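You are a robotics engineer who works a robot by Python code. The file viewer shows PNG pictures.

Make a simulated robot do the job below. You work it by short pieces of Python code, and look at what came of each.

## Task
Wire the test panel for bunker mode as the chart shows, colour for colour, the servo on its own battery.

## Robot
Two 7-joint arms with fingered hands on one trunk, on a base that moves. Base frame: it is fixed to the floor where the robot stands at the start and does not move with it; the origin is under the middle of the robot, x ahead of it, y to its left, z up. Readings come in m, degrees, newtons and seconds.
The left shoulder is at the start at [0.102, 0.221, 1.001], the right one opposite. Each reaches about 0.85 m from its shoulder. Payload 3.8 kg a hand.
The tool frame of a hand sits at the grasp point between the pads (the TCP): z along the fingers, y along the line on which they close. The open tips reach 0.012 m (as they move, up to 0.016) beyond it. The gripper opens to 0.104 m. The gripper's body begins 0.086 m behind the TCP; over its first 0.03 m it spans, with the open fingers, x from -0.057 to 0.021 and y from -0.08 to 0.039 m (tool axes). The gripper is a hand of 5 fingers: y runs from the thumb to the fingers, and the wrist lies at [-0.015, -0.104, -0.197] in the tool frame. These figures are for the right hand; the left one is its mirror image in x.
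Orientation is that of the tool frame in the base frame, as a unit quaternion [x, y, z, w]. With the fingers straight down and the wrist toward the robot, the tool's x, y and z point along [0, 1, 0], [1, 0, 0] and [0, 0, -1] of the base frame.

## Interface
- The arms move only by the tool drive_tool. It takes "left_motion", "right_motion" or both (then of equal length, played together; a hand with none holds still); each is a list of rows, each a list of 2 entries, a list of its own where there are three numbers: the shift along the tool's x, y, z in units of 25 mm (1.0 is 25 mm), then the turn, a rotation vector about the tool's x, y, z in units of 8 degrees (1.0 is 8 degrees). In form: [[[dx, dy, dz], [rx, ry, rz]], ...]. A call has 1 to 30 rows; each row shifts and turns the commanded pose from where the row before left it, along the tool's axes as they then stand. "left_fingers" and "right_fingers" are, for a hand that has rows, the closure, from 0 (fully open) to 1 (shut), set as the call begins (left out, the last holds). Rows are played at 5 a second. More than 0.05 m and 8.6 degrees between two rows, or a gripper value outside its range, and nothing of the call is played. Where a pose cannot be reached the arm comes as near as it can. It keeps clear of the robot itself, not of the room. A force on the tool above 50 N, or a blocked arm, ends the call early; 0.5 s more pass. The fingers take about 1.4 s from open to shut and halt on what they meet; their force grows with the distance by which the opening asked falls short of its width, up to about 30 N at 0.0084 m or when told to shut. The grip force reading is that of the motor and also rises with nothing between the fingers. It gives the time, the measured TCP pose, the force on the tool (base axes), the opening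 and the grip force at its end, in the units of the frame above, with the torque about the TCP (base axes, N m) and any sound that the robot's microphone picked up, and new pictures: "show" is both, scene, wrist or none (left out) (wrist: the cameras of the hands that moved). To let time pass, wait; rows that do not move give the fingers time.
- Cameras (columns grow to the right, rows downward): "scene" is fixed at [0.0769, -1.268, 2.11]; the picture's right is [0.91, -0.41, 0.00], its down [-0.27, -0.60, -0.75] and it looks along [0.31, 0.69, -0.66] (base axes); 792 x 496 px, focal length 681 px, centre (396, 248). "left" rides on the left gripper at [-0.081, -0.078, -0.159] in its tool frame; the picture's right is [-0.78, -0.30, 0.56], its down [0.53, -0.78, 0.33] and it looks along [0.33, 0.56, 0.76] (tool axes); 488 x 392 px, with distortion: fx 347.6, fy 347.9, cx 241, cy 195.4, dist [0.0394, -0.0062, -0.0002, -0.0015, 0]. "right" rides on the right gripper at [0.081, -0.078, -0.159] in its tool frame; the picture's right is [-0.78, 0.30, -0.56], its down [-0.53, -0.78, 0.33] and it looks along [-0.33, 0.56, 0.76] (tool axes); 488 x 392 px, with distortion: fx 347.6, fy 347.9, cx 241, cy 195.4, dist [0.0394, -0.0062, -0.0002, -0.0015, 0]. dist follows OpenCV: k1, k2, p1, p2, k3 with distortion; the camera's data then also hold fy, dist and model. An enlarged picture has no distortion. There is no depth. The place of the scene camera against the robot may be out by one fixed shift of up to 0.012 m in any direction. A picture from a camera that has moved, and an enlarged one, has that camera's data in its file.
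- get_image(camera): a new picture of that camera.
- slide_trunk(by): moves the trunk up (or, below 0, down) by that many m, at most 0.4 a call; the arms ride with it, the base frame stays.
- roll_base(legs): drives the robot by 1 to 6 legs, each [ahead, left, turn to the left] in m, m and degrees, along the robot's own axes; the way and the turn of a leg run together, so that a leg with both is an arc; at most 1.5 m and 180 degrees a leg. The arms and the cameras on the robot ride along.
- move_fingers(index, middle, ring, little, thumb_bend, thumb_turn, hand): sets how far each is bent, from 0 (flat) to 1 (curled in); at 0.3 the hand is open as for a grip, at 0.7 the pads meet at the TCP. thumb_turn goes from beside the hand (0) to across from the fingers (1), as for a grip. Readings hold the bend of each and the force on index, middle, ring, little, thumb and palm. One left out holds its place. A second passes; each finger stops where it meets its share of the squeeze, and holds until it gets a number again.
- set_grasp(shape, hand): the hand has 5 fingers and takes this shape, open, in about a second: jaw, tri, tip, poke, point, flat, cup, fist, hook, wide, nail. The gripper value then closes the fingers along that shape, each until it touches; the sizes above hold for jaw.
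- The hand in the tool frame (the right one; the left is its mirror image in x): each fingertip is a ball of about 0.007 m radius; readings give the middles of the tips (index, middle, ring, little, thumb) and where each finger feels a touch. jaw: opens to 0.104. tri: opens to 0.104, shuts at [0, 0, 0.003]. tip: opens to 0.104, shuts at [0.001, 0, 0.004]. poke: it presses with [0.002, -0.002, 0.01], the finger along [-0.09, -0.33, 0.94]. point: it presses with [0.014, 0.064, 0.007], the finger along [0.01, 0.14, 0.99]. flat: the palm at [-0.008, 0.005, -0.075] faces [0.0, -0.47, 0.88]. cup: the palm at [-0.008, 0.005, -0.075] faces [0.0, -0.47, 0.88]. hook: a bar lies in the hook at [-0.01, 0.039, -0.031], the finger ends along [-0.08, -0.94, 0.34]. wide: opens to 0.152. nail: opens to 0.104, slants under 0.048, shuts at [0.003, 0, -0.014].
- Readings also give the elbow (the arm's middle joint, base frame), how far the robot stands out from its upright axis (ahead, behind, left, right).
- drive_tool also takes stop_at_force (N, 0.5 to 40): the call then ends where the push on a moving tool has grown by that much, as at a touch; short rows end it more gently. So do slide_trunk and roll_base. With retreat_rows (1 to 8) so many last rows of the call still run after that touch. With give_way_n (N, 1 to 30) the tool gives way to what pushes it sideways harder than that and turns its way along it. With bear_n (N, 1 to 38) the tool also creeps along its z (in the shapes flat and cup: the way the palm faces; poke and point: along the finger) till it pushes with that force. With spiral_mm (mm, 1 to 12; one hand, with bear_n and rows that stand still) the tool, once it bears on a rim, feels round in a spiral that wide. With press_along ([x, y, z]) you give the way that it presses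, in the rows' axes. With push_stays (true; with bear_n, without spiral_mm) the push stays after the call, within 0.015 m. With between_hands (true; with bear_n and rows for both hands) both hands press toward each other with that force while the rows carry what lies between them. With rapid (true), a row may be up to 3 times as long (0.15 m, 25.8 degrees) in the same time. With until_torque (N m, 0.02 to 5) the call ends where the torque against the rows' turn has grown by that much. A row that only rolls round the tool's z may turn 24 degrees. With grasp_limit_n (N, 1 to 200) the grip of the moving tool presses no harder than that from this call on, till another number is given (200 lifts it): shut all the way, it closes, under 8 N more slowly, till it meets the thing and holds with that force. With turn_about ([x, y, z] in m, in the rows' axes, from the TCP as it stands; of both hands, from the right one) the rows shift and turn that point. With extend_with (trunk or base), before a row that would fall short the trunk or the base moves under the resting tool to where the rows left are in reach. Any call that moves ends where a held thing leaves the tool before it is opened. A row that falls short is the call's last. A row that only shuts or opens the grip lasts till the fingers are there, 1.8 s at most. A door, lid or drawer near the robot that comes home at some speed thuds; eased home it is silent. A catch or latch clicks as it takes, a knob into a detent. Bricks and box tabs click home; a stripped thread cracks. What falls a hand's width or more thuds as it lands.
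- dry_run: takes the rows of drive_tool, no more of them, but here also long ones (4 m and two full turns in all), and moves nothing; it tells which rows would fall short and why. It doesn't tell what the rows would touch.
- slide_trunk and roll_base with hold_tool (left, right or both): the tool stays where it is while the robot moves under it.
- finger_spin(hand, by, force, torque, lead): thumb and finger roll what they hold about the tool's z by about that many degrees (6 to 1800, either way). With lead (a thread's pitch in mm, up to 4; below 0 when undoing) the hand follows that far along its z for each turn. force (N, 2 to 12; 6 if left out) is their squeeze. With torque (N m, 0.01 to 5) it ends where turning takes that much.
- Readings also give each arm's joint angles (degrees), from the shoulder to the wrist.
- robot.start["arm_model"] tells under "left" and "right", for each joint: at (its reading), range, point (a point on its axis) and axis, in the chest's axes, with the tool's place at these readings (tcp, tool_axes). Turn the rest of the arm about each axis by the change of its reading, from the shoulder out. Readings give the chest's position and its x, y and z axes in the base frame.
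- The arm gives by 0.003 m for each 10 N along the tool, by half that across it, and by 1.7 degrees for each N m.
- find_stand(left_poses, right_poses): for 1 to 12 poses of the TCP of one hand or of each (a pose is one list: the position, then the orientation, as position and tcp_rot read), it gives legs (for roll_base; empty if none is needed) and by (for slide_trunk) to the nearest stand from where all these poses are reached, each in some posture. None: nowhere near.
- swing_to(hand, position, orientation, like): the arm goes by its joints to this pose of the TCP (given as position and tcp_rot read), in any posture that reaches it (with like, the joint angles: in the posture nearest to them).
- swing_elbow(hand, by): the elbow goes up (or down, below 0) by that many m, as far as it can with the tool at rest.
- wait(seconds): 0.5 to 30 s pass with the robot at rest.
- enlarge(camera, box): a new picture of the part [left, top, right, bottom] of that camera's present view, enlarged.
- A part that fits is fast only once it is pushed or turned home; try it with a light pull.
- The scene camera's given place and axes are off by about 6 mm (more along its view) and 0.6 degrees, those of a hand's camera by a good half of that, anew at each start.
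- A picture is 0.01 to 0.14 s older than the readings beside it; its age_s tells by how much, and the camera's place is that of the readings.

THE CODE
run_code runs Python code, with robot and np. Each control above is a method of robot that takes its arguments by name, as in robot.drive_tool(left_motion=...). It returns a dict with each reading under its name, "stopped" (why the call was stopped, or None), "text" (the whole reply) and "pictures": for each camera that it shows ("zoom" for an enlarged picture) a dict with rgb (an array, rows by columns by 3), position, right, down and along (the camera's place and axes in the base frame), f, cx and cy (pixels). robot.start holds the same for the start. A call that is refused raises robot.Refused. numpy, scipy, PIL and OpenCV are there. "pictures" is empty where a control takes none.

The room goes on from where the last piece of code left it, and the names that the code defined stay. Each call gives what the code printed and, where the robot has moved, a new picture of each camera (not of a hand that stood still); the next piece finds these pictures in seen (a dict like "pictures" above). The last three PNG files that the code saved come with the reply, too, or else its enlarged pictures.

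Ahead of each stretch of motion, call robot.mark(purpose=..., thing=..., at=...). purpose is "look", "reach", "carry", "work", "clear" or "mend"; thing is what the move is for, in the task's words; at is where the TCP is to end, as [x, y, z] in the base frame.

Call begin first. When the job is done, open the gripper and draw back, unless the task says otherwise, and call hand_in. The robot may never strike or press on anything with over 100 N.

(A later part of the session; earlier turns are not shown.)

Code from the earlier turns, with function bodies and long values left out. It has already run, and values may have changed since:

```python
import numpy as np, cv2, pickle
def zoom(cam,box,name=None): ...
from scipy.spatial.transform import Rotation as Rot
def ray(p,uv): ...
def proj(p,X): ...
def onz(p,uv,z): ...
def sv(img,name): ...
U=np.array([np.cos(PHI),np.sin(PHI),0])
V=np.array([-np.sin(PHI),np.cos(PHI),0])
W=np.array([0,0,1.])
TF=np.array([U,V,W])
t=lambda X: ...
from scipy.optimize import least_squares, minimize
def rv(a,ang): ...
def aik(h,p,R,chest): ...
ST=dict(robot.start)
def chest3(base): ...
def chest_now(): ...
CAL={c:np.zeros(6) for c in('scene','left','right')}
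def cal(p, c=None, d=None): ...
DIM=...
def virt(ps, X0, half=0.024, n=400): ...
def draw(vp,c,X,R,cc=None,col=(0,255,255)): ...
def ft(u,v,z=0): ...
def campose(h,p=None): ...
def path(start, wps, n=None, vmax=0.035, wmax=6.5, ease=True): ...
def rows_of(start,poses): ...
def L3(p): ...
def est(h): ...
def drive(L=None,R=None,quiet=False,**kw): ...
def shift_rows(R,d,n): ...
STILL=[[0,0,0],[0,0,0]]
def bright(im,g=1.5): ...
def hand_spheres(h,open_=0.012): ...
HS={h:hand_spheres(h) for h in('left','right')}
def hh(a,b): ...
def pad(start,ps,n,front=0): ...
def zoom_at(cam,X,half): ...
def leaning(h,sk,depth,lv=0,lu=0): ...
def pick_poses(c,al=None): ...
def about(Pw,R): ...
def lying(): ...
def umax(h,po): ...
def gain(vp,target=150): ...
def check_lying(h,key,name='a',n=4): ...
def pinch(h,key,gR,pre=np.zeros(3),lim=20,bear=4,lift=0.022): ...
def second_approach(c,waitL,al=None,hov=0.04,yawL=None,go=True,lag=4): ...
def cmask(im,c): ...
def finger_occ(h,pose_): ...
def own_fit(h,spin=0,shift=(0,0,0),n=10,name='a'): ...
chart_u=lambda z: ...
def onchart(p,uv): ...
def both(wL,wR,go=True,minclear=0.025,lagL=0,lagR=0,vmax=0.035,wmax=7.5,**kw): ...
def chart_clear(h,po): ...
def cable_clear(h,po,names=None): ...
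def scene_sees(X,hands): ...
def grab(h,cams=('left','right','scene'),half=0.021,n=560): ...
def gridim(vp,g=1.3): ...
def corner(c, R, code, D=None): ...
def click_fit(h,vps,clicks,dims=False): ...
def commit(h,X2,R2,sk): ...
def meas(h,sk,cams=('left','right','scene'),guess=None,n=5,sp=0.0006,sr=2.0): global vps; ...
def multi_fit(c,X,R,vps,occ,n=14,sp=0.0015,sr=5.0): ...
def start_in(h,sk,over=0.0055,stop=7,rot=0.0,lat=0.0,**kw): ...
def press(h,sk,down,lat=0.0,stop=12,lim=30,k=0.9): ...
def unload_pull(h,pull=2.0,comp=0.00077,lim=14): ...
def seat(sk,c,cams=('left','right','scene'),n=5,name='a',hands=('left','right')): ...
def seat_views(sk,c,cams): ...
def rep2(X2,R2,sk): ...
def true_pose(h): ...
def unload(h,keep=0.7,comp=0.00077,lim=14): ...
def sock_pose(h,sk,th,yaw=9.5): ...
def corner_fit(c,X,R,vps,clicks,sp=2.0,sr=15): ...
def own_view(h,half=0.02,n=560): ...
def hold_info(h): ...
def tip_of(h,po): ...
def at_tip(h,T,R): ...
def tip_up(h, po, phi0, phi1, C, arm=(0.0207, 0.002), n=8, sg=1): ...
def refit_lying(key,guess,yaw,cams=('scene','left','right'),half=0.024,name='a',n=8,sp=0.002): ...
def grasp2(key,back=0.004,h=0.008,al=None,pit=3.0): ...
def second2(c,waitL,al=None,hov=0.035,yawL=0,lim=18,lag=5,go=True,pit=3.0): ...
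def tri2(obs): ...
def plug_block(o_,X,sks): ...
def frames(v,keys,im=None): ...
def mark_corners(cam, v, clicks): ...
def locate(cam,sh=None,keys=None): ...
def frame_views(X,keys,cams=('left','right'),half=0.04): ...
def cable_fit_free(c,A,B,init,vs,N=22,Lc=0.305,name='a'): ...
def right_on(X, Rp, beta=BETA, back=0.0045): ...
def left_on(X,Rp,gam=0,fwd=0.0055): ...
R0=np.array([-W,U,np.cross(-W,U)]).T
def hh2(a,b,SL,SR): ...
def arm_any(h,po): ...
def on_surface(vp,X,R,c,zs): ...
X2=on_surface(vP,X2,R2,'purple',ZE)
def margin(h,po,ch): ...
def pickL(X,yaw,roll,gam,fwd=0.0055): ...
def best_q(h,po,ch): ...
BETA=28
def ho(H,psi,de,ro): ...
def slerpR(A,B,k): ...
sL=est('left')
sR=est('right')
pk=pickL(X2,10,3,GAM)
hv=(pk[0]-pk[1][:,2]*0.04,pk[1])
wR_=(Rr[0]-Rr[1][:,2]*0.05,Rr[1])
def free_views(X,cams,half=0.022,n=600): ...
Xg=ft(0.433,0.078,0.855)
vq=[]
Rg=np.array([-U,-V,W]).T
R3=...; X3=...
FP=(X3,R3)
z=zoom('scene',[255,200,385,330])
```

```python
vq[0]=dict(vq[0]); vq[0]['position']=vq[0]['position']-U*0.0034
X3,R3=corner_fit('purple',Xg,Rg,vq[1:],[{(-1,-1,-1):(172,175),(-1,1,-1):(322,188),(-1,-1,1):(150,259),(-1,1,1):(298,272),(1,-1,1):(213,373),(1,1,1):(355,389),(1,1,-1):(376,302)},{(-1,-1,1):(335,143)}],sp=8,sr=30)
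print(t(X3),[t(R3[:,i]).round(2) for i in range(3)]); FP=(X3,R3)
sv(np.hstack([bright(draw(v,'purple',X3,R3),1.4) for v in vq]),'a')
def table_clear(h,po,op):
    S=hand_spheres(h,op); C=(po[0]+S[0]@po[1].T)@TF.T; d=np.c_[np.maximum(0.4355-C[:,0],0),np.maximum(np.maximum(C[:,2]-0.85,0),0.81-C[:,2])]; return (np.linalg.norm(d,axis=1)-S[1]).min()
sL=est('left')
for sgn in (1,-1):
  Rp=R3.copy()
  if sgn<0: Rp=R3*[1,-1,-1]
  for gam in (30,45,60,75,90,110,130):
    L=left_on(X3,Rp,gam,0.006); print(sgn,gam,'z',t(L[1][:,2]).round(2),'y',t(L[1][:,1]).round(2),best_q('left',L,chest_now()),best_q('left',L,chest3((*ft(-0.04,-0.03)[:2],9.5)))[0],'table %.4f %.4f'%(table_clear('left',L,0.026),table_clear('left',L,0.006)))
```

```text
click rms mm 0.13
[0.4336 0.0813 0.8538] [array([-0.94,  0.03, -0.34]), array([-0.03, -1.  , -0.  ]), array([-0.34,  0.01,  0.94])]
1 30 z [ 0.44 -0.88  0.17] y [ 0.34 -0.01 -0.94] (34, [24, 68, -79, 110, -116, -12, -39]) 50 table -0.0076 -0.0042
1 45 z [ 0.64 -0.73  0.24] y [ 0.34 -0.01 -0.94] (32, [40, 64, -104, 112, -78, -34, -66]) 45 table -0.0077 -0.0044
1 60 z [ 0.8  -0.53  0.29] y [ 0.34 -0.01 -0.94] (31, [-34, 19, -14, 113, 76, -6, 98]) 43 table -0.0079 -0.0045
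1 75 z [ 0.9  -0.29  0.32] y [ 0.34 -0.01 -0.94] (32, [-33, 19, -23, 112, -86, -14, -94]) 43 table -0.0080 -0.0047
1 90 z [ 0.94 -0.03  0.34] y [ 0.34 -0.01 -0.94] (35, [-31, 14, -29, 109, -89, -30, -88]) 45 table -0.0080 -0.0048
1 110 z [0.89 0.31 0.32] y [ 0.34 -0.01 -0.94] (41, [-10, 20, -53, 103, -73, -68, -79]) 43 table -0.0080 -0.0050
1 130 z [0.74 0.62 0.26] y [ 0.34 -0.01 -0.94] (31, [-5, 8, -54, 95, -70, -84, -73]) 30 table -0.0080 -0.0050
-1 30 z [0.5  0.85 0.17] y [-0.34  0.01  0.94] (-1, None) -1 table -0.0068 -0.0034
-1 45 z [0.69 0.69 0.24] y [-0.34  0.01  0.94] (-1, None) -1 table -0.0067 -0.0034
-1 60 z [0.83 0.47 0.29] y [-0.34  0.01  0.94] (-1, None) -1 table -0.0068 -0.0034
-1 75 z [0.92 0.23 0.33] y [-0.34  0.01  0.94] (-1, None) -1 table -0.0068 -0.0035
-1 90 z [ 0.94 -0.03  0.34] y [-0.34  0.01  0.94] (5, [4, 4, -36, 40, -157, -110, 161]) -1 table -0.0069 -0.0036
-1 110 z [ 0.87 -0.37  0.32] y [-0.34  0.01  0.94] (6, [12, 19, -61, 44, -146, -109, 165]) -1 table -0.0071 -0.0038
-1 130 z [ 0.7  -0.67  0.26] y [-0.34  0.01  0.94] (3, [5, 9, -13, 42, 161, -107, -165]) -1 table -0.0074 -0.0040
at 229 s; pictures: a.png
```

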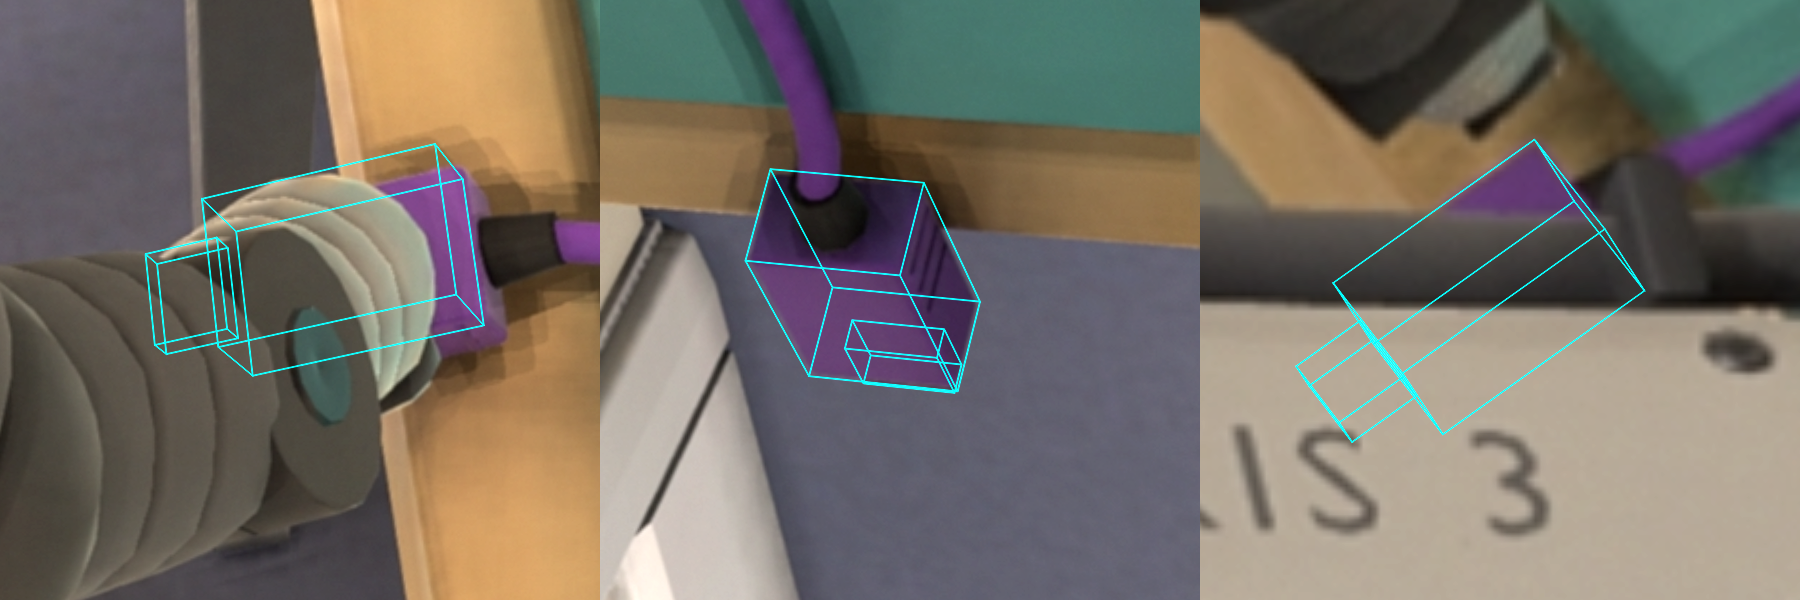

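```python
def any_q(h,po,ch):
    Qs,EL,mg=aik(h,po[0],po[1],ch)
    if not len(mg): return -1,None,None
    i=mg.argmax(); return round(mg[i]),Qs[i].round().astype(int).tolist(),t(EL[i]).round(2).tolist()
for be in (35,45):
  for yw in (0,15):
    Rp=rv(W,np.radians(yw))@R3; Rr=right_on(X3,Rp,be); print('beta',be,'yaw',yw,'z',t(Rr[1][:,2]).round(2),'y',t(Rr[1][:,1]).round(2),'wrist',t(Rr[0]+Rr[1]@[-0.015,-0.104,-0.197]).round(2),'cab %.3f'%cable_clear('right',Rr,['red','white']))
    for st in ((0.06,-0.03,0),(0.06,0.1,0),(0.06,0.18,0),(0.08,0.18,-25),(0.08,0.1,-25),(0.1,0.18,-45)):
        ch=chest3((*ft(st[0],st[1])[:2],9.5+st[2])); print('   ',st,best_q('right',Rr,ch),any_q('right',Rr,ch))
```

```text
beta 35 yaw 0 z [-0.58  0.02 -0.82] y [-0.03 -1.   -0.  ] wrist [0.54 0.18 1.03] cab -0.014
    (0.06, -0.03, 0) (-1, None) (-1, None, None)
    (0.06, 0.1, 0) (9, [85, -13, -131, 45, 117, -106, 133]) (9, [85, -13, -131, 45, -63, 106, -47], [0.36, -0.03, 1.2])
    (0.06, 0.18, 0) (14, [90, 1, -132, 63, 114, -101, 135]) (14, [90, 1, -132, 63, -66, 101, -45], [0.38, -0.03, 1.22])
    (0.08, 0.18, -25) (-1, None) (-1, None, None)
    (0.08, 0.1, -25) (-1, None) (-1, None, None)
    (0.1, 0.18, -45) (-1, None) (-1, None, None)
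beta 35 yaw 15 z [-0.56 -0.13 -0.82] y [ 0.23 -0.97 -0.  ] wrist [0.51 0.2  1.03] cab -0.010
    (0.06, -0.03, 0) (-1, None) (-1, None, None)
    (0.06, 0.1, 0) (9, [85, -14, -128, 50, 105, -106, 127]) (9, [85, -14, -128, 50, -75, 106, -53], [0.36, -0.03, 1.2])
    (0.06, 0.18, 0) (15, [92, -1, -132, 69, 106, -100, 129]) (15, [92, -1, -132, 69, 106, -100, 129], [0.38, -0.01, 1.23])
    (0.08, 0.18, -25) (-1, None) (-1, None, None)
    (0.08, 0.1, -25) (-1, None) (-1, None, None)
    (0.1, 0.18, -45) (-1, None) (-1, None, None)
beta 45 yaw 0 z [-0.43  0.02 -0.9 ] y [-0.03 -1.   -0.  ] wrist [0.51 0.18 1.04] cab -0.011
    (0.06, -0.03, 0) (-1, None) (-1, None, None)
    (0.06, 0.1, 0) (15, [89, -8, -129, 61, 112, -99, 147]) (15, [89, -8, -129, 61, 112, -99, 147], [0.37, -0.06, 1.22])
    (0.06, 0.18, 0) (18, [92, 7, -127, 75, 105, -97, 148]) (18, [92, 7, -127, 75, -75, 97, -32], [0.38, -0.05, 1.23])
    (0.08, 0.18, -25) (4, [76, -19, -112, 50, 80, -111, 131]) (4, [76, -19, -112, 50, 80, -111, 131], [0.29, -0.03, 1.17])
    (0.08, 0.1, -25) (-1, None) (-1, None, None)
    (0.1, 0.18, -45) (-1, None) (-1, None, None)
beta 45 yaw 15 z [-0.42 -0.1  -0.9 ] y [ 0.23 -0.97 -0.  ] wrist [0.48 0.2  1.04] cab 0.012
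    (0.06, -0.03, 0) (-1, None) (-1, None, None)
    (0.06, 0.1, 0) (14, [88, -8, -125, 65, 100, -101, 140]) (14, [88, -8, -125, 65, -80, 101, -40], [0.37, -0.06, 1.22])
    (0.06, 0.18, 0) (18, [92, 6, -127, 81, 96, -97, 141]) (18, [92, 6, -127, 81, -84, 97, -39], [0.38, -0.05, 1.24])
    (0.08, 0.18, -25) (5, [76, -17, -111, 59, 71, -110, 124]) (5, [76, -17, -111, 59, -109, 110, -56], [0.29, -0.04, 1.17])
    (0.08, 0.1, -25) (-1, None) (-1, None, None)
    (0.1, 0.18, -45) (-1, None) (-1, None, None)
at 229 s; pictures: none, as the robot has not moved
```

```python
Rl=np.array([-U,-V,W]).T; Xl=ft(0.4336,0.081,0.8535)
for gam in (45,60,75,90):
    print(gam,'hands',np.round(hh2(left_on(ft(0.5,0,1),R0,gam),right_on(ft(0.5,0,1),R0,BETA),hand_spheres('left',0.006),hand_spheres('right',0.024)),3),np.round(hh2(left_on(ft(0.5,0,1),R0,gam),right_on(ft(0.5,0,1),R0,BETA),hand_spheres('left',0.006),hand_spheres('right',0.01)),3))
    L=left_on(Xl,Rl,gam,0.0058); print('   pick',best_q('left',L,chest_now()),'table %.4f'%table_clear('left',L,0.02))
    res=[]
    for H in [(0.52,0.05,0.95),(0.55,0.03,0.95)]:
      for psi in (-75,-50,-25,0):
        for de in (45,60,75,90):
          for ro in (-20,0,20):
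            X,Rp=ho(H,psi,de,ro); Lh=left_on(X,Rp,gam); Rr=right_on(X,Rp,BETA)
            mL,qL=best_q('left',Lh,chest_now())
            if mL<20: continue
            mR,qR=best_q('right',Rr,chest_now())
            if mR<20: continue
            zmin=min(((Lh[0]+HS['left'][0]@Lh[1].T)[:,2]-HS['left'][1]).min(),((Rr[0]+HS['right'][0]@Rr[1].T)[:,2]-HS['right'][1]).min())
            turn=np.degrees(Rot.from_matrix(Lh[1]@L[1].T).magnitude())
            res.append((min(mL,mR),H,psi,de,ro,mL,qL,mR,'cab %.3f'%cable_clear('left',Lh,['red','white']),'zmin %.3f'%zmin,'turn %.0f'%turn))
    for r in sorted(res,key=lambda a:-a[0])[:7]: print('   ',*r)
```

```text
45 hands [0.003 0.032] [-0.001  0.034]
   pick (22, [64, 67, -121, 122, -41, -25, -80]) table -0.0002
    36 (0.55, 0.03, 0.95) -75 90 20 36 [50, 57, -69, 108, 65, -27, 59] 36 cab 0.022 zmin 0.905 turn 123
    36 (0.55, 0.03, 0.95) -50 45 20 41 [7, 40, -43, 99, -119, -24, -131] 36 cab 0.037 zmin 0.870 turn 106
    34 (0.55, 0.03, 0.95) -50 60 20 34 [-10, 13, -10, 110, 58, -19, 24] 40 cab 0.043 zmin 0.913 turn 105
    33 (0.55, 0.03, 0.95) -75 75 20 41 [38, 56, -61, 103, 102, -13, 20] 33 cab 0.010 zmin 0.913 turn 118
    32 (0.52, 0.05, 0.95) -50 45 20 40 [1, 44, -40, 104, -120, -26, -129] 32 cab 0.043 zmin 0.870 turn 106
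    31 (0.52, 0.05, 0.95) -75 45 20 41 [59, 54, -105, 89, -123, -49, -96] 31 cab 0.007 zmin 0.870 turn 111
    31 (0.55, 0.03, 0.95) 0 75 20 31 [4, 9, -43, 113, -56, -78, 133] 34 cab 0.091 zmin 0.913 turn 95
60 hands [0.004 0.036] [-0.001  0.038]
   pick (19, [-23, 45, -30, 125, -4, -29, -149]) table -0.0004
    40 (0.55, 0.03, 0.95) -50 60 20 44 [10, 43, -45, 100, -117, -22, -125] 40 cab 0.035 zmin 0.877 turn 105
    39 (0.55, 0.03, 0.95) -50 45 0 45 [-2, 23, -36, 95, -119, -33, -125] 39 cab 0.062 zmin 0.836 turn 90
    36 (0.55, 0.03, 0.95) -75 75 0 36 [-4, 21, -12, 108, 66, -27, 33] 36 cab 0.031 zmin 0.909 turn 104
    36 (0.55, 0.03, 0.95) -75 90 20 42 [38, 55, -59, 102, 101, -18, 25] 36 cab 0.008 zmin 0.905 turn 123
    36 (0.55, 0.03, 0.95) -50 45 20 55 [37, 43, -84, 85, -105, -57, -117] 36 cab 0.031 zmin 0.820 turn 106
    35 (0.52, 0.05, 0.95) -50 45 0 44 [-7, 29, -36, 100, -118, -36, -125] 35 cab 0.066 zmin 0.836 turn 90
    35 (0.52, 0.05, 0.95) -50 60 20 39 [3, 47, -42, 105, -119, -24, -124] 35 cab 0.042 zmin 0.877 turn 105
75 hands [0.004 0.04 ] [-0.001  0.039]
   pick (19, [-30, 24, -25, 125, -21, -37, -148]) table -0.0006
    45 (0.55, 0.03, 0.95) -50 60 0 45 [-2, 23, -36, 95, -119, -34, -126] 48 cab 0.062 zmin 0.837 turn 92
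    45 (0.55, 0.03, 0.95) -25 45 20 45 [17, 23, -60, 74, -115, -70, -124] 47 cab 0.061 zmin 0.773 turn 104
    43 (0.52, 0.05, 0.95) -50 60 0 43 [-7, 29, -36, 101, -118, -36, -125] 43 cab 0.066 zmin 0.837 turn 92
    42 (0.55, 0.03, 0.95) -50 75 20 43 [56, 53, -104, 101, -82, -46, -129] 42 cab 0.034 zmin 0.884 turn 107
    41 (0.52, 0.05, 0.95) -50 45 -20 44 [1, 22, -49, 94, -100, -62, -128] 41 cab 0.084 zmin 0.823 turn 76
    41 (0.52, 0.05, 0.95) -25 45 20 45 [11, 27, -57, 80, -118, -70, -124] 41 cab 0.069 zmin 0.773 turn 104
    40 (0.55, 0.03, 0.95) -50 45 -20 43 [16, 23, -64, 88, -87, -71, -129] 40 cab 0.076 zmin 0.823 turn 76
90 hands [0.004 0.04 ] [-0.001  0.039]
   pick (22, [-36, 1, -23, 122, -40, -38, -146]) table -0.0007
    48 (0.55, 0.03, 0.95) -50 60 0 51 [18, 28, -63, 81, -108, -63, -113] 48 cab 0.061 zmin 0.791 turn 92
    47 (0.52, 0.05, 0.95) -25 60 20 47 [11, 29, -58, 82, -115, -68, -121] 50 cab 0.070 zmin 0.779 turn 101
    47 (0.55, 0.03, 0.95) -25 60 20 47 [17, 25, -61, 76, -112, -68, -121] 56 cab 0.062 zmin 0.779 turn 101
    46 (0.55, 0.03, 0.95) -75 75 -20 46 [44, 45, -96, 98, -75, -63, -126] 52 cab 0.058 zmin 0.851 turn 93
    46 (0.55, 0.03, 0.95) -50 75 0 46 [-2, 24, -36, 96, -118, -34, -126] 54 cab 0.062 zmin 0.839 turn 95
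    43 (0.52, 0.05, 0.95) -50 60 0 52 [12, 33, -60, 86, -111, -63, -113] 43 cab 0.066 zmin 0.791 turn 92
    43 (0.52, 0.05, 0.95) -50 75 0 43 [-7, 29, -36, 101, -117, -36, -126] 54 cab 0.066 zmin 0.839 turn 95
at 229 s; pictures: none, as the robot has not moved
```

```python
GAM=55; sL=est('left'); sR=est('right')
pk=left_on(Xl,Rl,GAM,0.0058); hv=(pk[0]-U*0.028+V*0.008,pk[1])
wA=[(ft(0.395,0.10,0.895),slerpR(sL[1],pk[1],0.55)),hv]
A0=path(sL,wA,wmax=8.5); print(len(A0),[round(table_clear('left',p,0.027),3) for p in A0])
print(robot.dry_run(left_motion=rows_of(sL,A0+[pk]))['text'].split('\n')[0])
A0s=path(sL,wA,n=10)
for args in [((0.55,0.03,0.95),-50,65,10),((0.55,0.03,0.95),-30,70,10),((0.54,0.04,0.95),-20,70,10),((0.54,0.04,0.96),-35,70,0),((0.54,0.04,0.95),-10,75,10)]:
    X,Rp=ho(*args); Lh=left_on(X,Rp,GAM,0.0058); Rr=right_on(X,Rp,BETA); wR_=(Rr[0]-Rr[1][:,2]*0.04,Rr[1]); up=(pk[0]+W*0.035-U*0.003,pk[1])
    A=A0s+[pk,up]+path(up,[Lh],n=10,ease=False)+[Lh]*3; B=pad(sR,path(sR,[wR_],n=10),22,12)+path(wR_,[Rr],n=3,ease=False)
    S=HS['left']; C=(Lh[0]+S[0]@Lh[1].T)@TF.T; i=(C[:,2]-S[1]).argmin()
    print(args,'low',C[i].round(3),'hh',round(min(hh(a,b) for a,b in zip(A[:22],B[:22])),3),'Rturn %.0f'%np.degrees(Rot.from_matrix(Rr[1]@sR[1].T).magnitude()),best_q('right',Rr,chest_now())[0],best_q('left',Lh,chest_now())[0],robot.dry_run(left_motion=rows_of(sL,A),right_motion=rows_of(sR,B))['text'].split('\n')[0][:230])
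```

```text
15 [np.float64(0.039), np.float64(0.04), np.float64(0.039), np.float64(0.038), np.float64(0.038), np.float64(0.038), np.float64(0.039), np.float64(0.041), np.float64(0.036), np.float64(0.032), np.float64(0.03), np.float64(0.029), np.float64(0.028), np.float64(0.028), np.float64(0.028)]
every row is in reach
((0.55, 0.03, 0.95), -50, 65, 10) low [0.541 0.089 0.914] hh 0.031 Rturn 40 44 33 every row is in reach
((0.55, 0.03, 0.95), -30, 70, 10) low [0.519 0.084 0.919] hh 0.031 Rturn 22 51 28 every row is in reach
((0.54, 0.04, 0.95), -20, 70, 10) low [0.5   0.088 0.919] hh 0.031 Rturn 14 46 28 every row is in reach
((0.54, 0.04, 0.96), -35, 70, 0) low [0.504 0.09  0.927] hh 0.031 Rturn 18 48 25 every row is in reach
((0.54, 0.04, 0.95), -10, 75, 10) low [0.49  0.08  0.923] hh 0.031 Rturn 15 35 28 every row is in reach
at 229 s; pictures: scene
```

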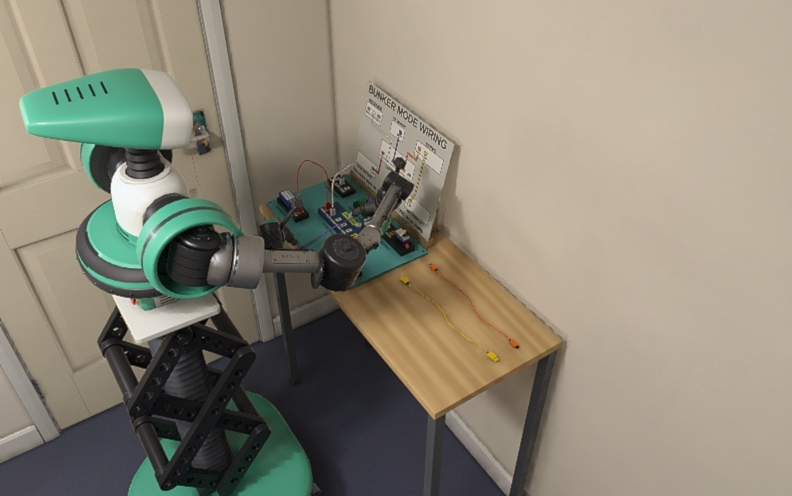

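```python
robot.mark(purpose='mend',thing='loose purple plug',at=L3(pk[0]))
o=drive(L=rows_of(sL,A0),left_fingers=0.77)
vq=[]; Xv=ft(0.42,0.083,0.853)
for cam in ('left','right','scene'):
    z=zoom_at(cam,Xv,0.04)
    if z is None: print(cam,'no'); continue
    d=locate(cam)[0] if cam!='scene' else CAL['scene']; v=virt([cal(z,cam,d)],Xv,0.035,600); v['cam']=cam; vq.append(v)
def tips_on(v,h,po,im):
    for i in (0,4):
        T=po[0]+po[1]@np.array(ST[h+'_fingertips'][i]); uv=proj(v,T)[0]; r=0.007*v['f']/np.linalg.norm(T-v['position'])
        cv2.circle(im,tuple(int(a) for a in uv),int(r),(255,255,0),1)
    return im
po=campose('left')
sv(np.vstack([np.hstack([gridim(v,1.3) for v in vq]),np.hstack([tips_on(v,'left',po,bright(draw(v,'purple',*FP),1.3)) for v in vq])]),'a')
```

```text
t 232.2 stopped None
  left p [0.3743, 0.1556, 0.8514] F [0.1, 0.8, 1.1] T [0.01, -0.03, -0.05] w 0.0221 gf 0.0 ff [0.0, 0.1, 0.1, 0.0, 0.0, 0.0]
     q [-40.4, 18.5, -6.7, 127.8, 35.7, -34.1, 145.9] elbow(t) [-0.09  0.28  1.03] tips [-0.001, 0.0187, 0.0032] [0.0004, -0.0202, 0.003]
  extra {"left joints allow a turn about the tool's z of": [50.0, -140.0]}
left NOT located
right located on ['SIG', 'SPOW', '6V', '5V'] shift [-1.2 -0.8 -3.1] turn [ 0.01 -0.05 -0.01] res [0.2 0.7 0.7 1.2]
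at 232 s; pictures: scene, left, a.png
```

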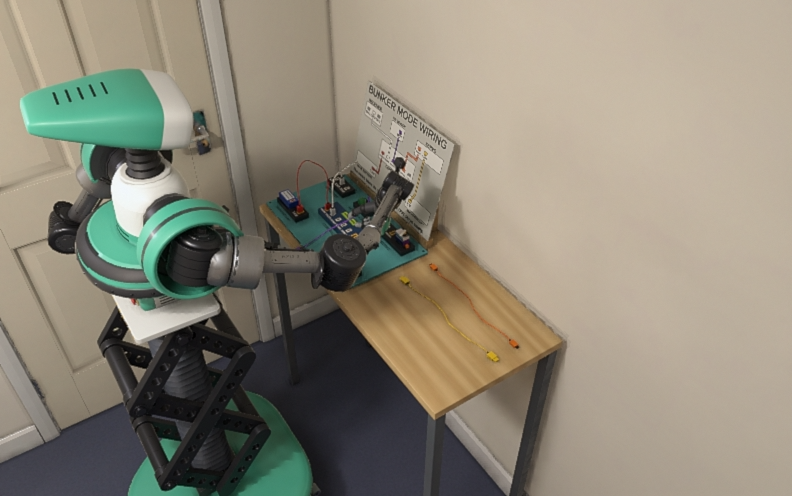

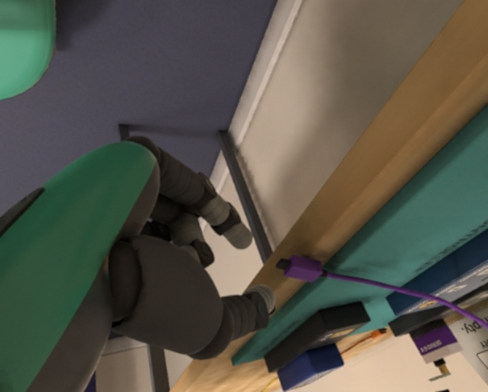

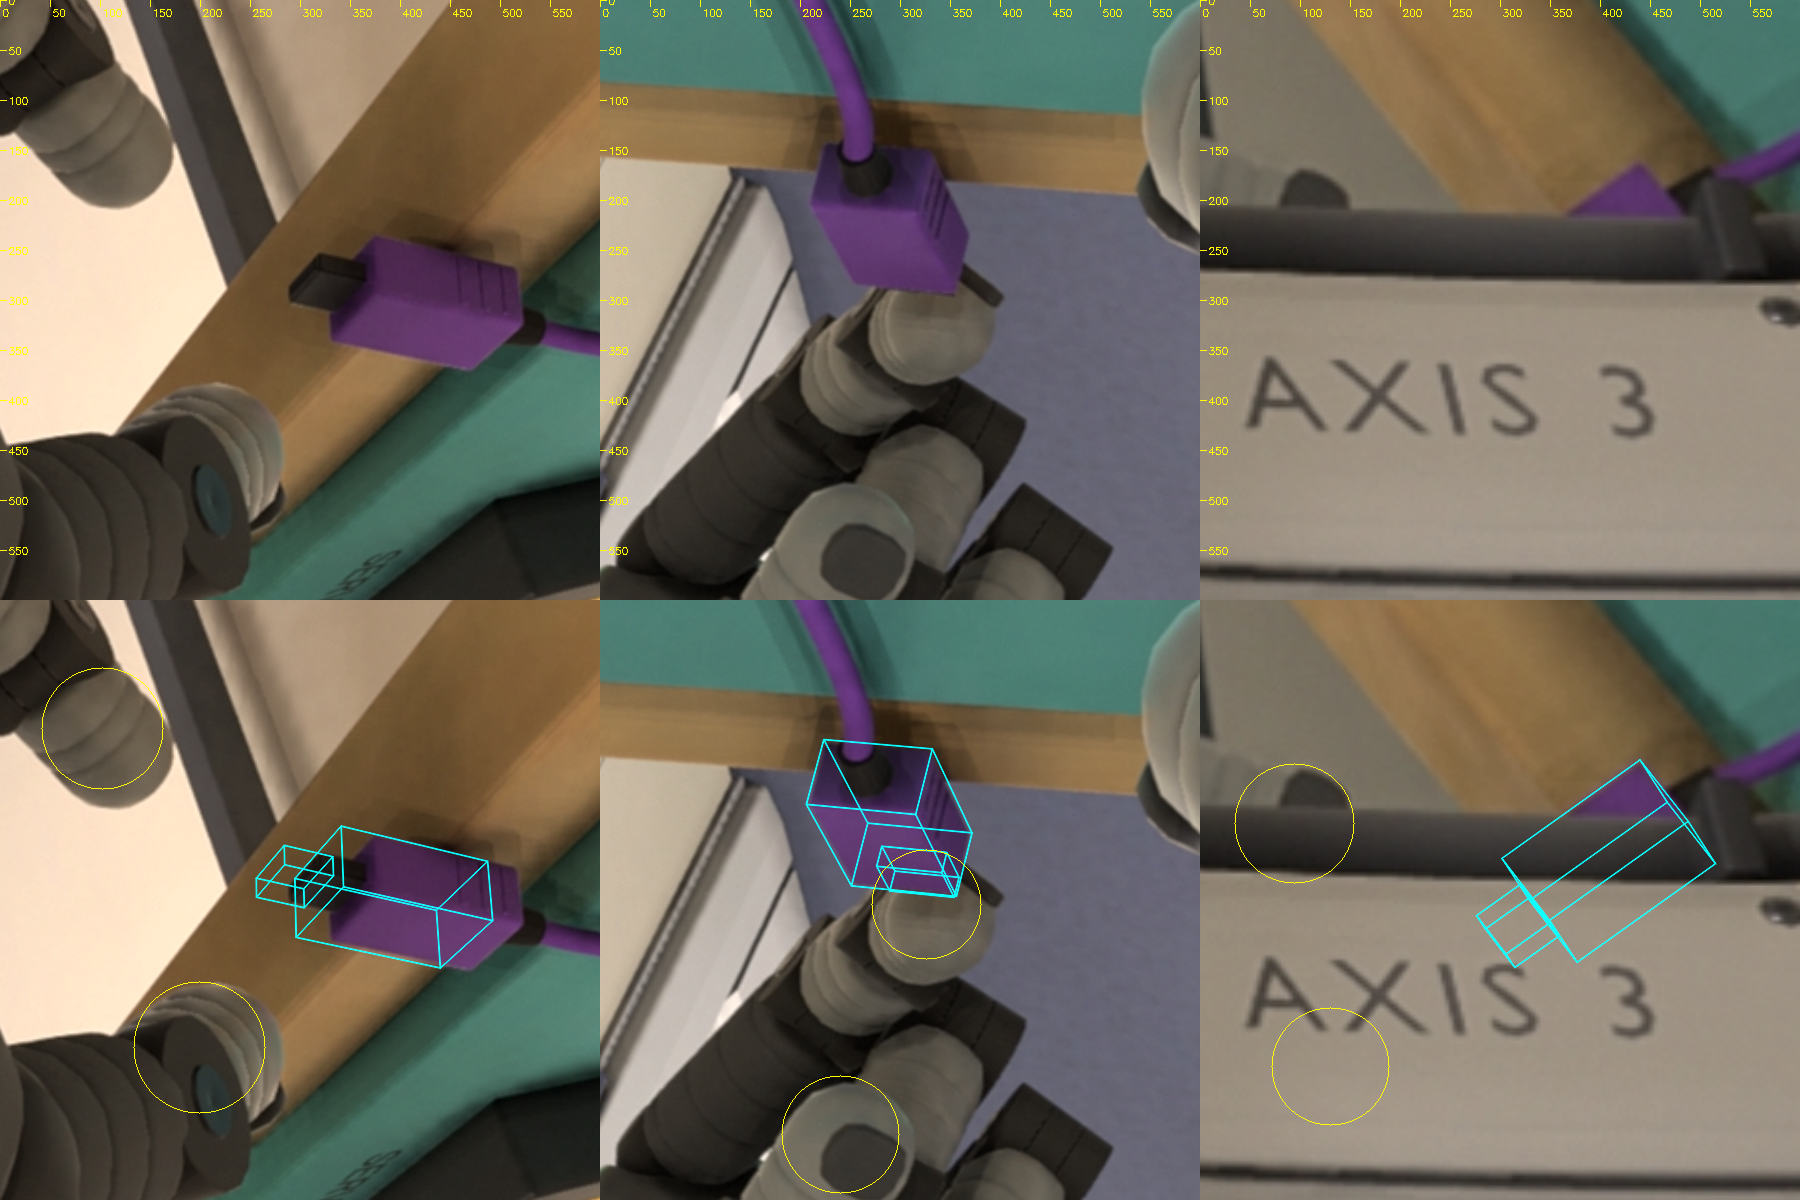

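```python
D=DIM['small']; hd_=np.array([D['L'],D['w'],D['t']])/2-0.0003
cl={(1,-1,-1):(377,237),(-1,-1,-1):(517,267),(-1,-1,1):(522,322),(1,-1,1):(378,292),(-1,1,1):(470,370),(1,1,1):(331,338)}
tipsL={0:(115,150),4:(222,445)}; tipsR={0:(333,325),4:(255,548)}
po=campose('left')
def f(x):
    v=dict(vq[0]); v['position']=v['position']+x[:3]*1e-3; r=[(proj(v,FP[0]+FP[1]@(np.array(k)*hd_))[0]-uv)*v['mm']/0.3 for k,uv in cl.items()]
    for j,i in enumerate((0,4)):
        T=po[0]+x[:3]*1e-3+po[1]@(np.array(ST['left_fingertips'][i])+x[3+3*j:6+3*j]*1e-3)
        r+=[(proj(v,T)[0]-tipsL[i])*v['mm']/0.5,(proj(vq[1],T)[0]-tipsR[i])*v['mm']/0.5]
    return np.r_[np.concatenate(r),x[:3]/4,x[3:]/1.5]
r=least_squares(f,np.zeros(9)); print('hand shift',t(r.x[:3]).round(1),'tips offsets in tool',r.x[3:].round(1),'rms',np.sqrt(np.mean(r.fun**2)).round(2))
TL=(po[0]+r.x[:3]*1e-3,po[1]); tp=[TL[0]+TL[1]@(np.array(ST['left_fingertips'][i])+r.x[3+3*j:6+3*j]*1e-3) for j,i in enumerate((0,4))]
print('index',t(tp[0]),'thumb',t(tp[1]))
v=dict(vq[0]); v['position']=v['position']+r.x[:3]*1e-3
# table face seen from the left camera: lower and upper edges
for uv in [(125,420),(440,20)]: print('lower edge at u=.4345',(lambda o,d:o+d*(0.4345-o[0])/d[0])(*[t(a) for a in ray(v,uv)]).round(4))
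for uv in [(300,365),(590,60)]: print('top edge',t(onz(v,uv,0.85)).round(4))
sv(bright(draw(v,'purple',*FP),1.4),'a')
```

```text
hand shift [-3.9 -0.5 -1.4] tips offsets in tool [-0.3 -2.3  1.  -0.9 -0.5  1.6] rms 0.73
index [0.3959 0.0892 0.8329] thumb [0.396  0.0884 0.8701]
lower edge at u=.4345 [ 0.4345 -0.0108  0.8272]
lower edge at u=.4345 [0.4345 0.1036 0.8278]
top edge [0.4279 0.0583 0.85  ]
top edge [0.4298 0.128  0.85  ]
at 232 s; pictures: a.png
```

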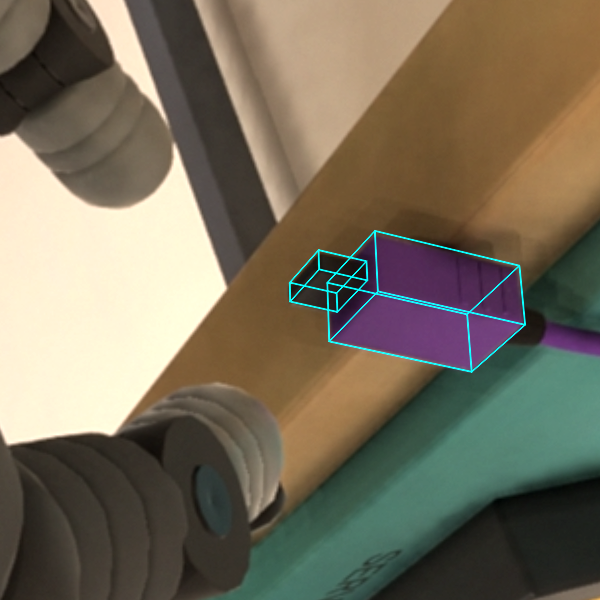

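```python
d=U*0.030-V*0.0078+W*0.0018; s=est('left')
ps=path(s,[(s[0]+U*0.018-V*0.0078+W*0.0018,s[1]),(s[0]+d,s[1])],vmax=0.007)
o=drive(L=rows_of(s,ps),stop_at_force=2.5)
def look3(Xv,half=0.025,cams=('left','right','scene'),n=600):
    out=[]
    for cam in cams:
        z=zoom_at(cam,Xv,half*1.15)
        if z is None: print(cam,'no'); continue
        d=locate(cam)[0] if cam!='scene' else CAL['scene']; v=virt([cal(z,cam,d)],Xv,half,n); v['cam']=cam; v['d']=d; v['z']=z; out.append(v)
    return out
vq=look3(ft(0.43,0.081,0.853),cams=('left','right')); sv(np.hstack([gridim(v,1.4) for v in vq]),'a')
```

```text
t 234.1 stopped None
  left p [0.4057, 0.1517, 0.8545] F [0.0, 0.3, 0.6] T [0.0, -0.01, 0.0] w 0.0221 gf 0.1 ff [0.0, 0.1, 0.0, 0.0, 0.0, 0.0]
     q [-33.9, 15.9, -7.7, 125.2, 33.8, -38.4, 147.0] elbow(t) [-0.06  0.27  1.01] tips [-0.001, 0.0187, 0.0032] [0.0004, -0.0202, 0.003]
  extra {"left joints allow a turn about the tool's z of": [50.0, -140.0]}
left located on ['SIG', '6V'] shift [-2.7 -1.3 -1.1] turn [ 0.    0.08 -0.05] res [0.1 0.2]
right located on ['SIG', 'SPOW', '6V', '5V'] shift [-1.2 -0.7 -3. ] turn [ 0.01 -0.05 -0.  ] res [0.3 0.8 0.7 1.2]
at 234 s; pictures: scene, left, a.png
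```

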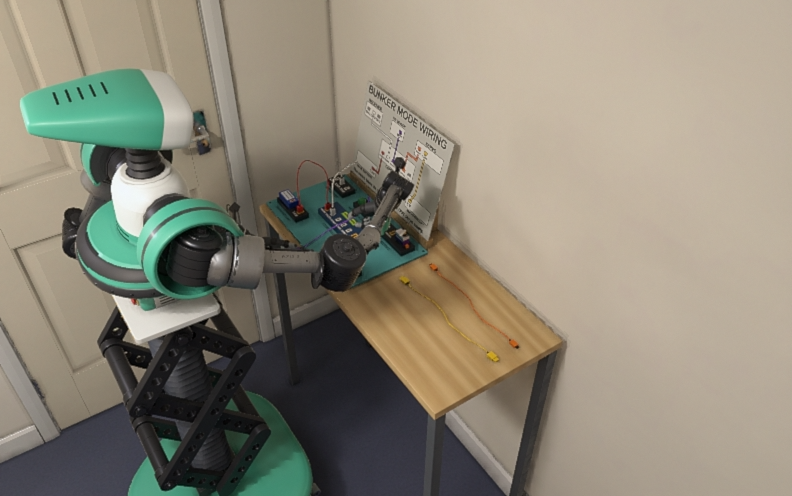

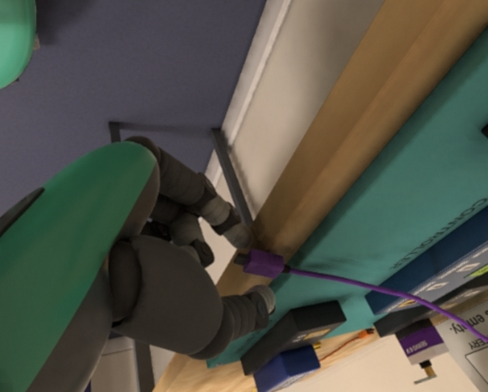

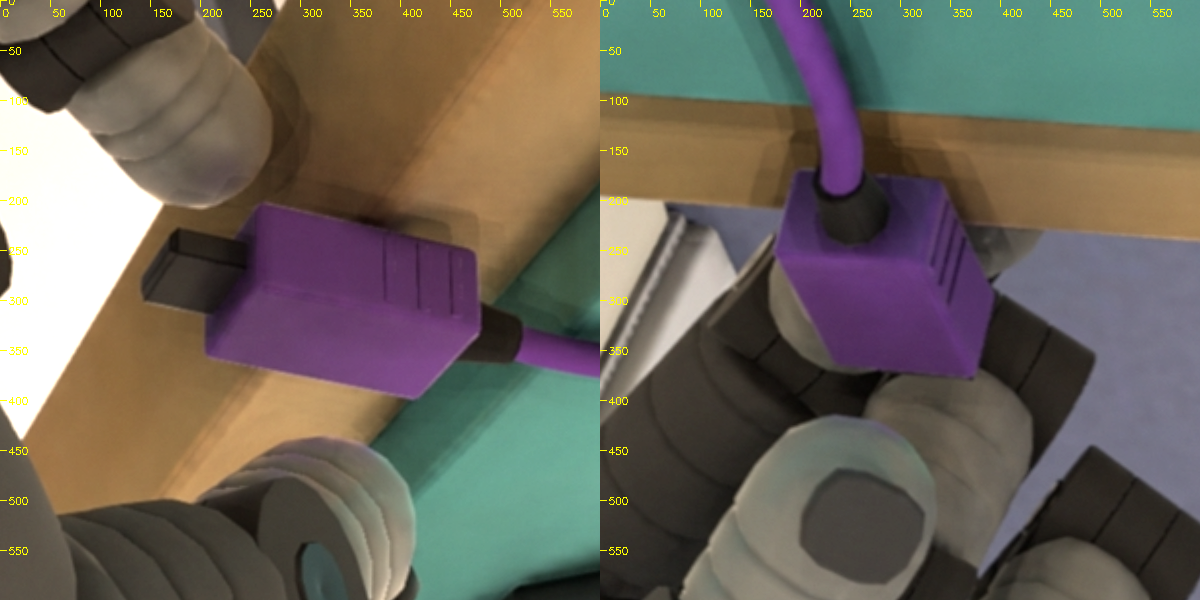

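```python
cl={(1,-1,-1):(263,203),(-1,-1,-1):(475,251),(-1,-1,1):(481,330),(1,-1,1):(263,283),(-1,1,1):(414,400),(1,1,1):(205,353)}
po=campose('left',vq[0]['z']); v0=virt([cal(vq[0]['z'],'left')],ft(0.43,0.081,0.853),0.025,600)
def f(x):
    v=dict(vq[0]); v['position']=v['position']+x[:3]*1e-3; r_=[(proj(v,FP[0]+FP[1]@(np.array(k)*hd_))[0]-uv)*v['mm']/0.3 for k,uv in cl.items()]
    T=ft(*x[3:6]*1e-3); I=T+po[1]@(np.array(ST['left_fingertips'][0])-ST['left_fingertips'][4]+np.array([0.6,-1.8,-0.6])*1e-3)
    r_+=[(proj(v,T)[0]-(330,522))*v['mm']/0.5,(proj(vq[1],T)[0]-(247,505))*v['mm']/0.5,(proj(v,I)[0]-(193,126))*v['mm']/0.5]
    return np.r_[np.concatenate(r_),x[:3]/1.0]
r2=least_squares(f,np.array([0,0,0,426,81,872.])); T=ft(*r2.x[3:6]*1e-3); I=T+po[1]@(np.array(ST['left_fingertips'][0])-ST['left_fingertips'][4]+np.array([0.6,-1.8,-0.6])*1e-3)
print('cam shift',t(r2.x[:3]).round(1),'thumb',t(T),'index',t(I),'rms',np.sqrt(np.mean(r2.fun**2)).round(2),'mid in plug',(FP[1].T@((T+I)/2-FP[0])*1e3).round(1))
```

```text
cam shift [-0.   0.  -0.1] thumb [0.4257 0.0804 0.8726] index [0.4257 0.0814 0.8355] rms 0.44 mid in plug [7.3 0.6 2.9]
at 234 s; pictures: none, as the robot has not moved
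```

```python
s=est('left')
o=drive(L=shift_rows(s[1],U*0.003+W*0.001,2),stop_at_force=3)
o=drive(L=shift_rows(s[1],W*0.001,2)+[STILL]*4,left_fingers=1.0,grasp_limit_n=9)
vq=look3(ft(0.43,0.081,0.856),cams=('left','right')); sv(np.hstack([gridim(v,1.4) for v in vq]),'a')
```

```text
t 235.1 stopped None
  left p [0.4065, 0.1532, 0.8547] F [-2.7, -0.4, -1.2] T [0.02, 0.08, -0.04] w 0.022 gf 0.1 ff [2.5, 0.0, 0.0, 0.0, 0.0, 0.1]
     q [-33.6, 15.9, -7.6, 125.2, 33.9, -38.8, 147.1] elbow(t) [-0.06  0.27  1.01] tips [-0.0001, 0.0194, 0.0038] [0.0004, -0.0202, 0.003]
  extra {'left_touch': [[-0.0019, 0.0208, 0.0131], None, None, None, None], "left joints allow a turn about the tool's z of": [50.0, -140.0]}
t 237.6 stopped None
  left p [0.4057, 0.1531, 0.8555] F [-5.1, -0.5, 1.3] T [-0.03, 0.07, -0.04] w 0.0005 gf 8.8 ff [13.5, 0.1, 0.1, 0.0, 8.4, 0.0]
     q [-33.7, 16.0, -7.5, 125.3, 34.0, -39.1, 147.2] elbow(t) [-0.06  0.27  1.01] tips [-0.0008, 0.0102, 0.005] [-0.0005, -0.0084, 0.0023]
  extra {'left_mean force': [-5.09, -0.95, -0.01], 'left_touch': [[-0.0007, 0.0074, 0.0076], None, None, None, [-0.0006, -0.0034, 0.0039]], 'right_mean force': [-0.01, 0.03, -0.09], "left joints allow a turn about the tool's z of": [50.0, -140.0]}
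left located on ['SIG', '6V'] shift [-2.8 -1.1 -1. ] turn [ 0.    0.05 -0.06] res [0.1 0.3]
right located on ['SIG', 'SPOW', '6V', '5V'] shift [-0.4 -0.9 -2.7] turn [-0.02 -0.05 -0.  ] res [0.1 0.7 0.8 1.2]
at 238 s; pictures: scene, left, a.png
```

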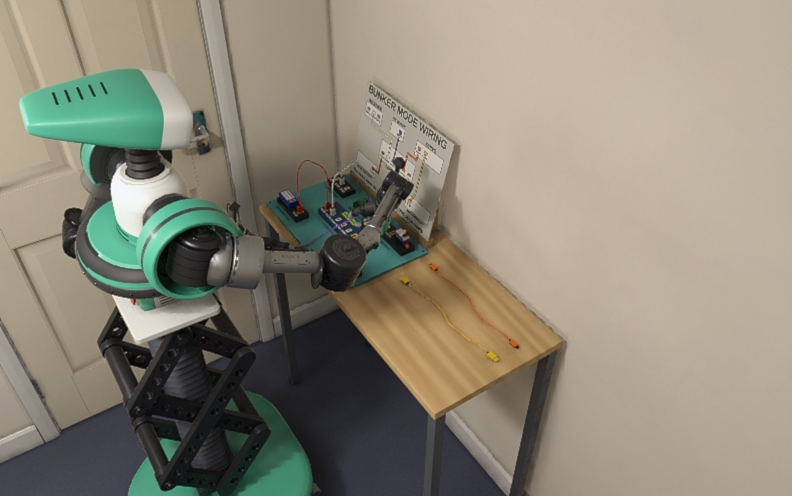

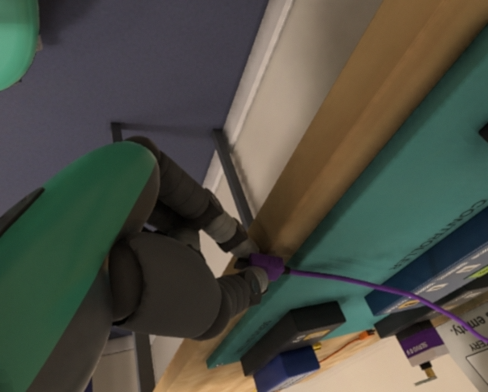

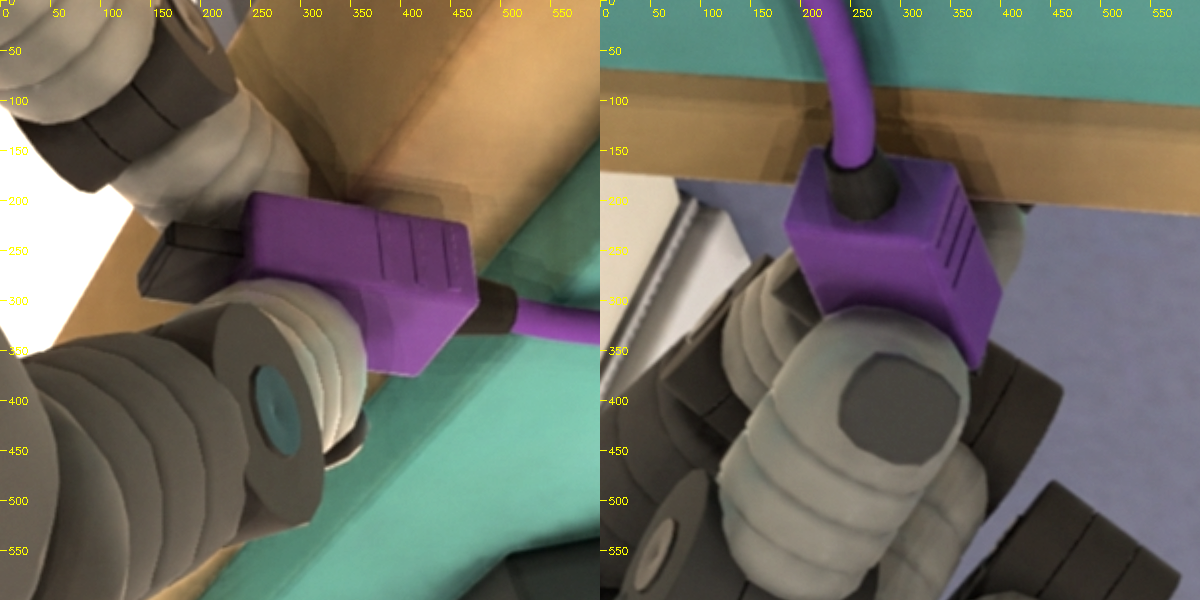

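```python
s=est('left')
o=drive(L=rows_of(s,path(s,[(s[0]-U*0.0035+W*0.004,s[1]),(s[0]-U*0.002+W*0.035,s[1])],vmax=0.009)),grasp_limit_n=12)
Xv=ft(0.43,0.081,0.889); vq=look3(Xv,cams=('left','right','scene')); sv(np.hstack([gridim(v,1.4) for v in vq]),'a')
```

```text
t 239.3 stopped None
  left p [0.405, 0.1514, 0.8913] F [0.5, -0.5, 0.8] T [0.04, -0.03, -0.01] w 0.0001 gf 5.6 ff [6.5, 0.0, 0.0, 0.0, 6.4, 0.1]
     q [-34.8, 15.4, -6.2, 131.7, 31.8, -44.0, 150.2] elbow(t) [-0.06  0.26  1.01] tips [-0.0016, 0.007, 0.0049] [0.0052, -0.0104, 0.0038]
  extra {'left_touch': [[-0.0015, 0.0027, 0.0044], None, None, None, [0.0031, -0.005, 0.0029]], "left joints allow a turn about the tool's z of": [50.0, -130.0]}
left located on ['SIG', 'SPOW', '6V', '5V'] shift [-2.8 -1.3 -1.2] turn [ 0.    0.03 -0.02] res [0.5 0.7 0.2 0.3]
right located on ['SIG', 'SPOW', '6V', '5V'] shift [-0.3 -1.  -2.6] turn [-0.02 -0.05  0.  ] res [0.3 0.8 0.8 1.2]
at 239 s; pictures: scene, left, a.png
```

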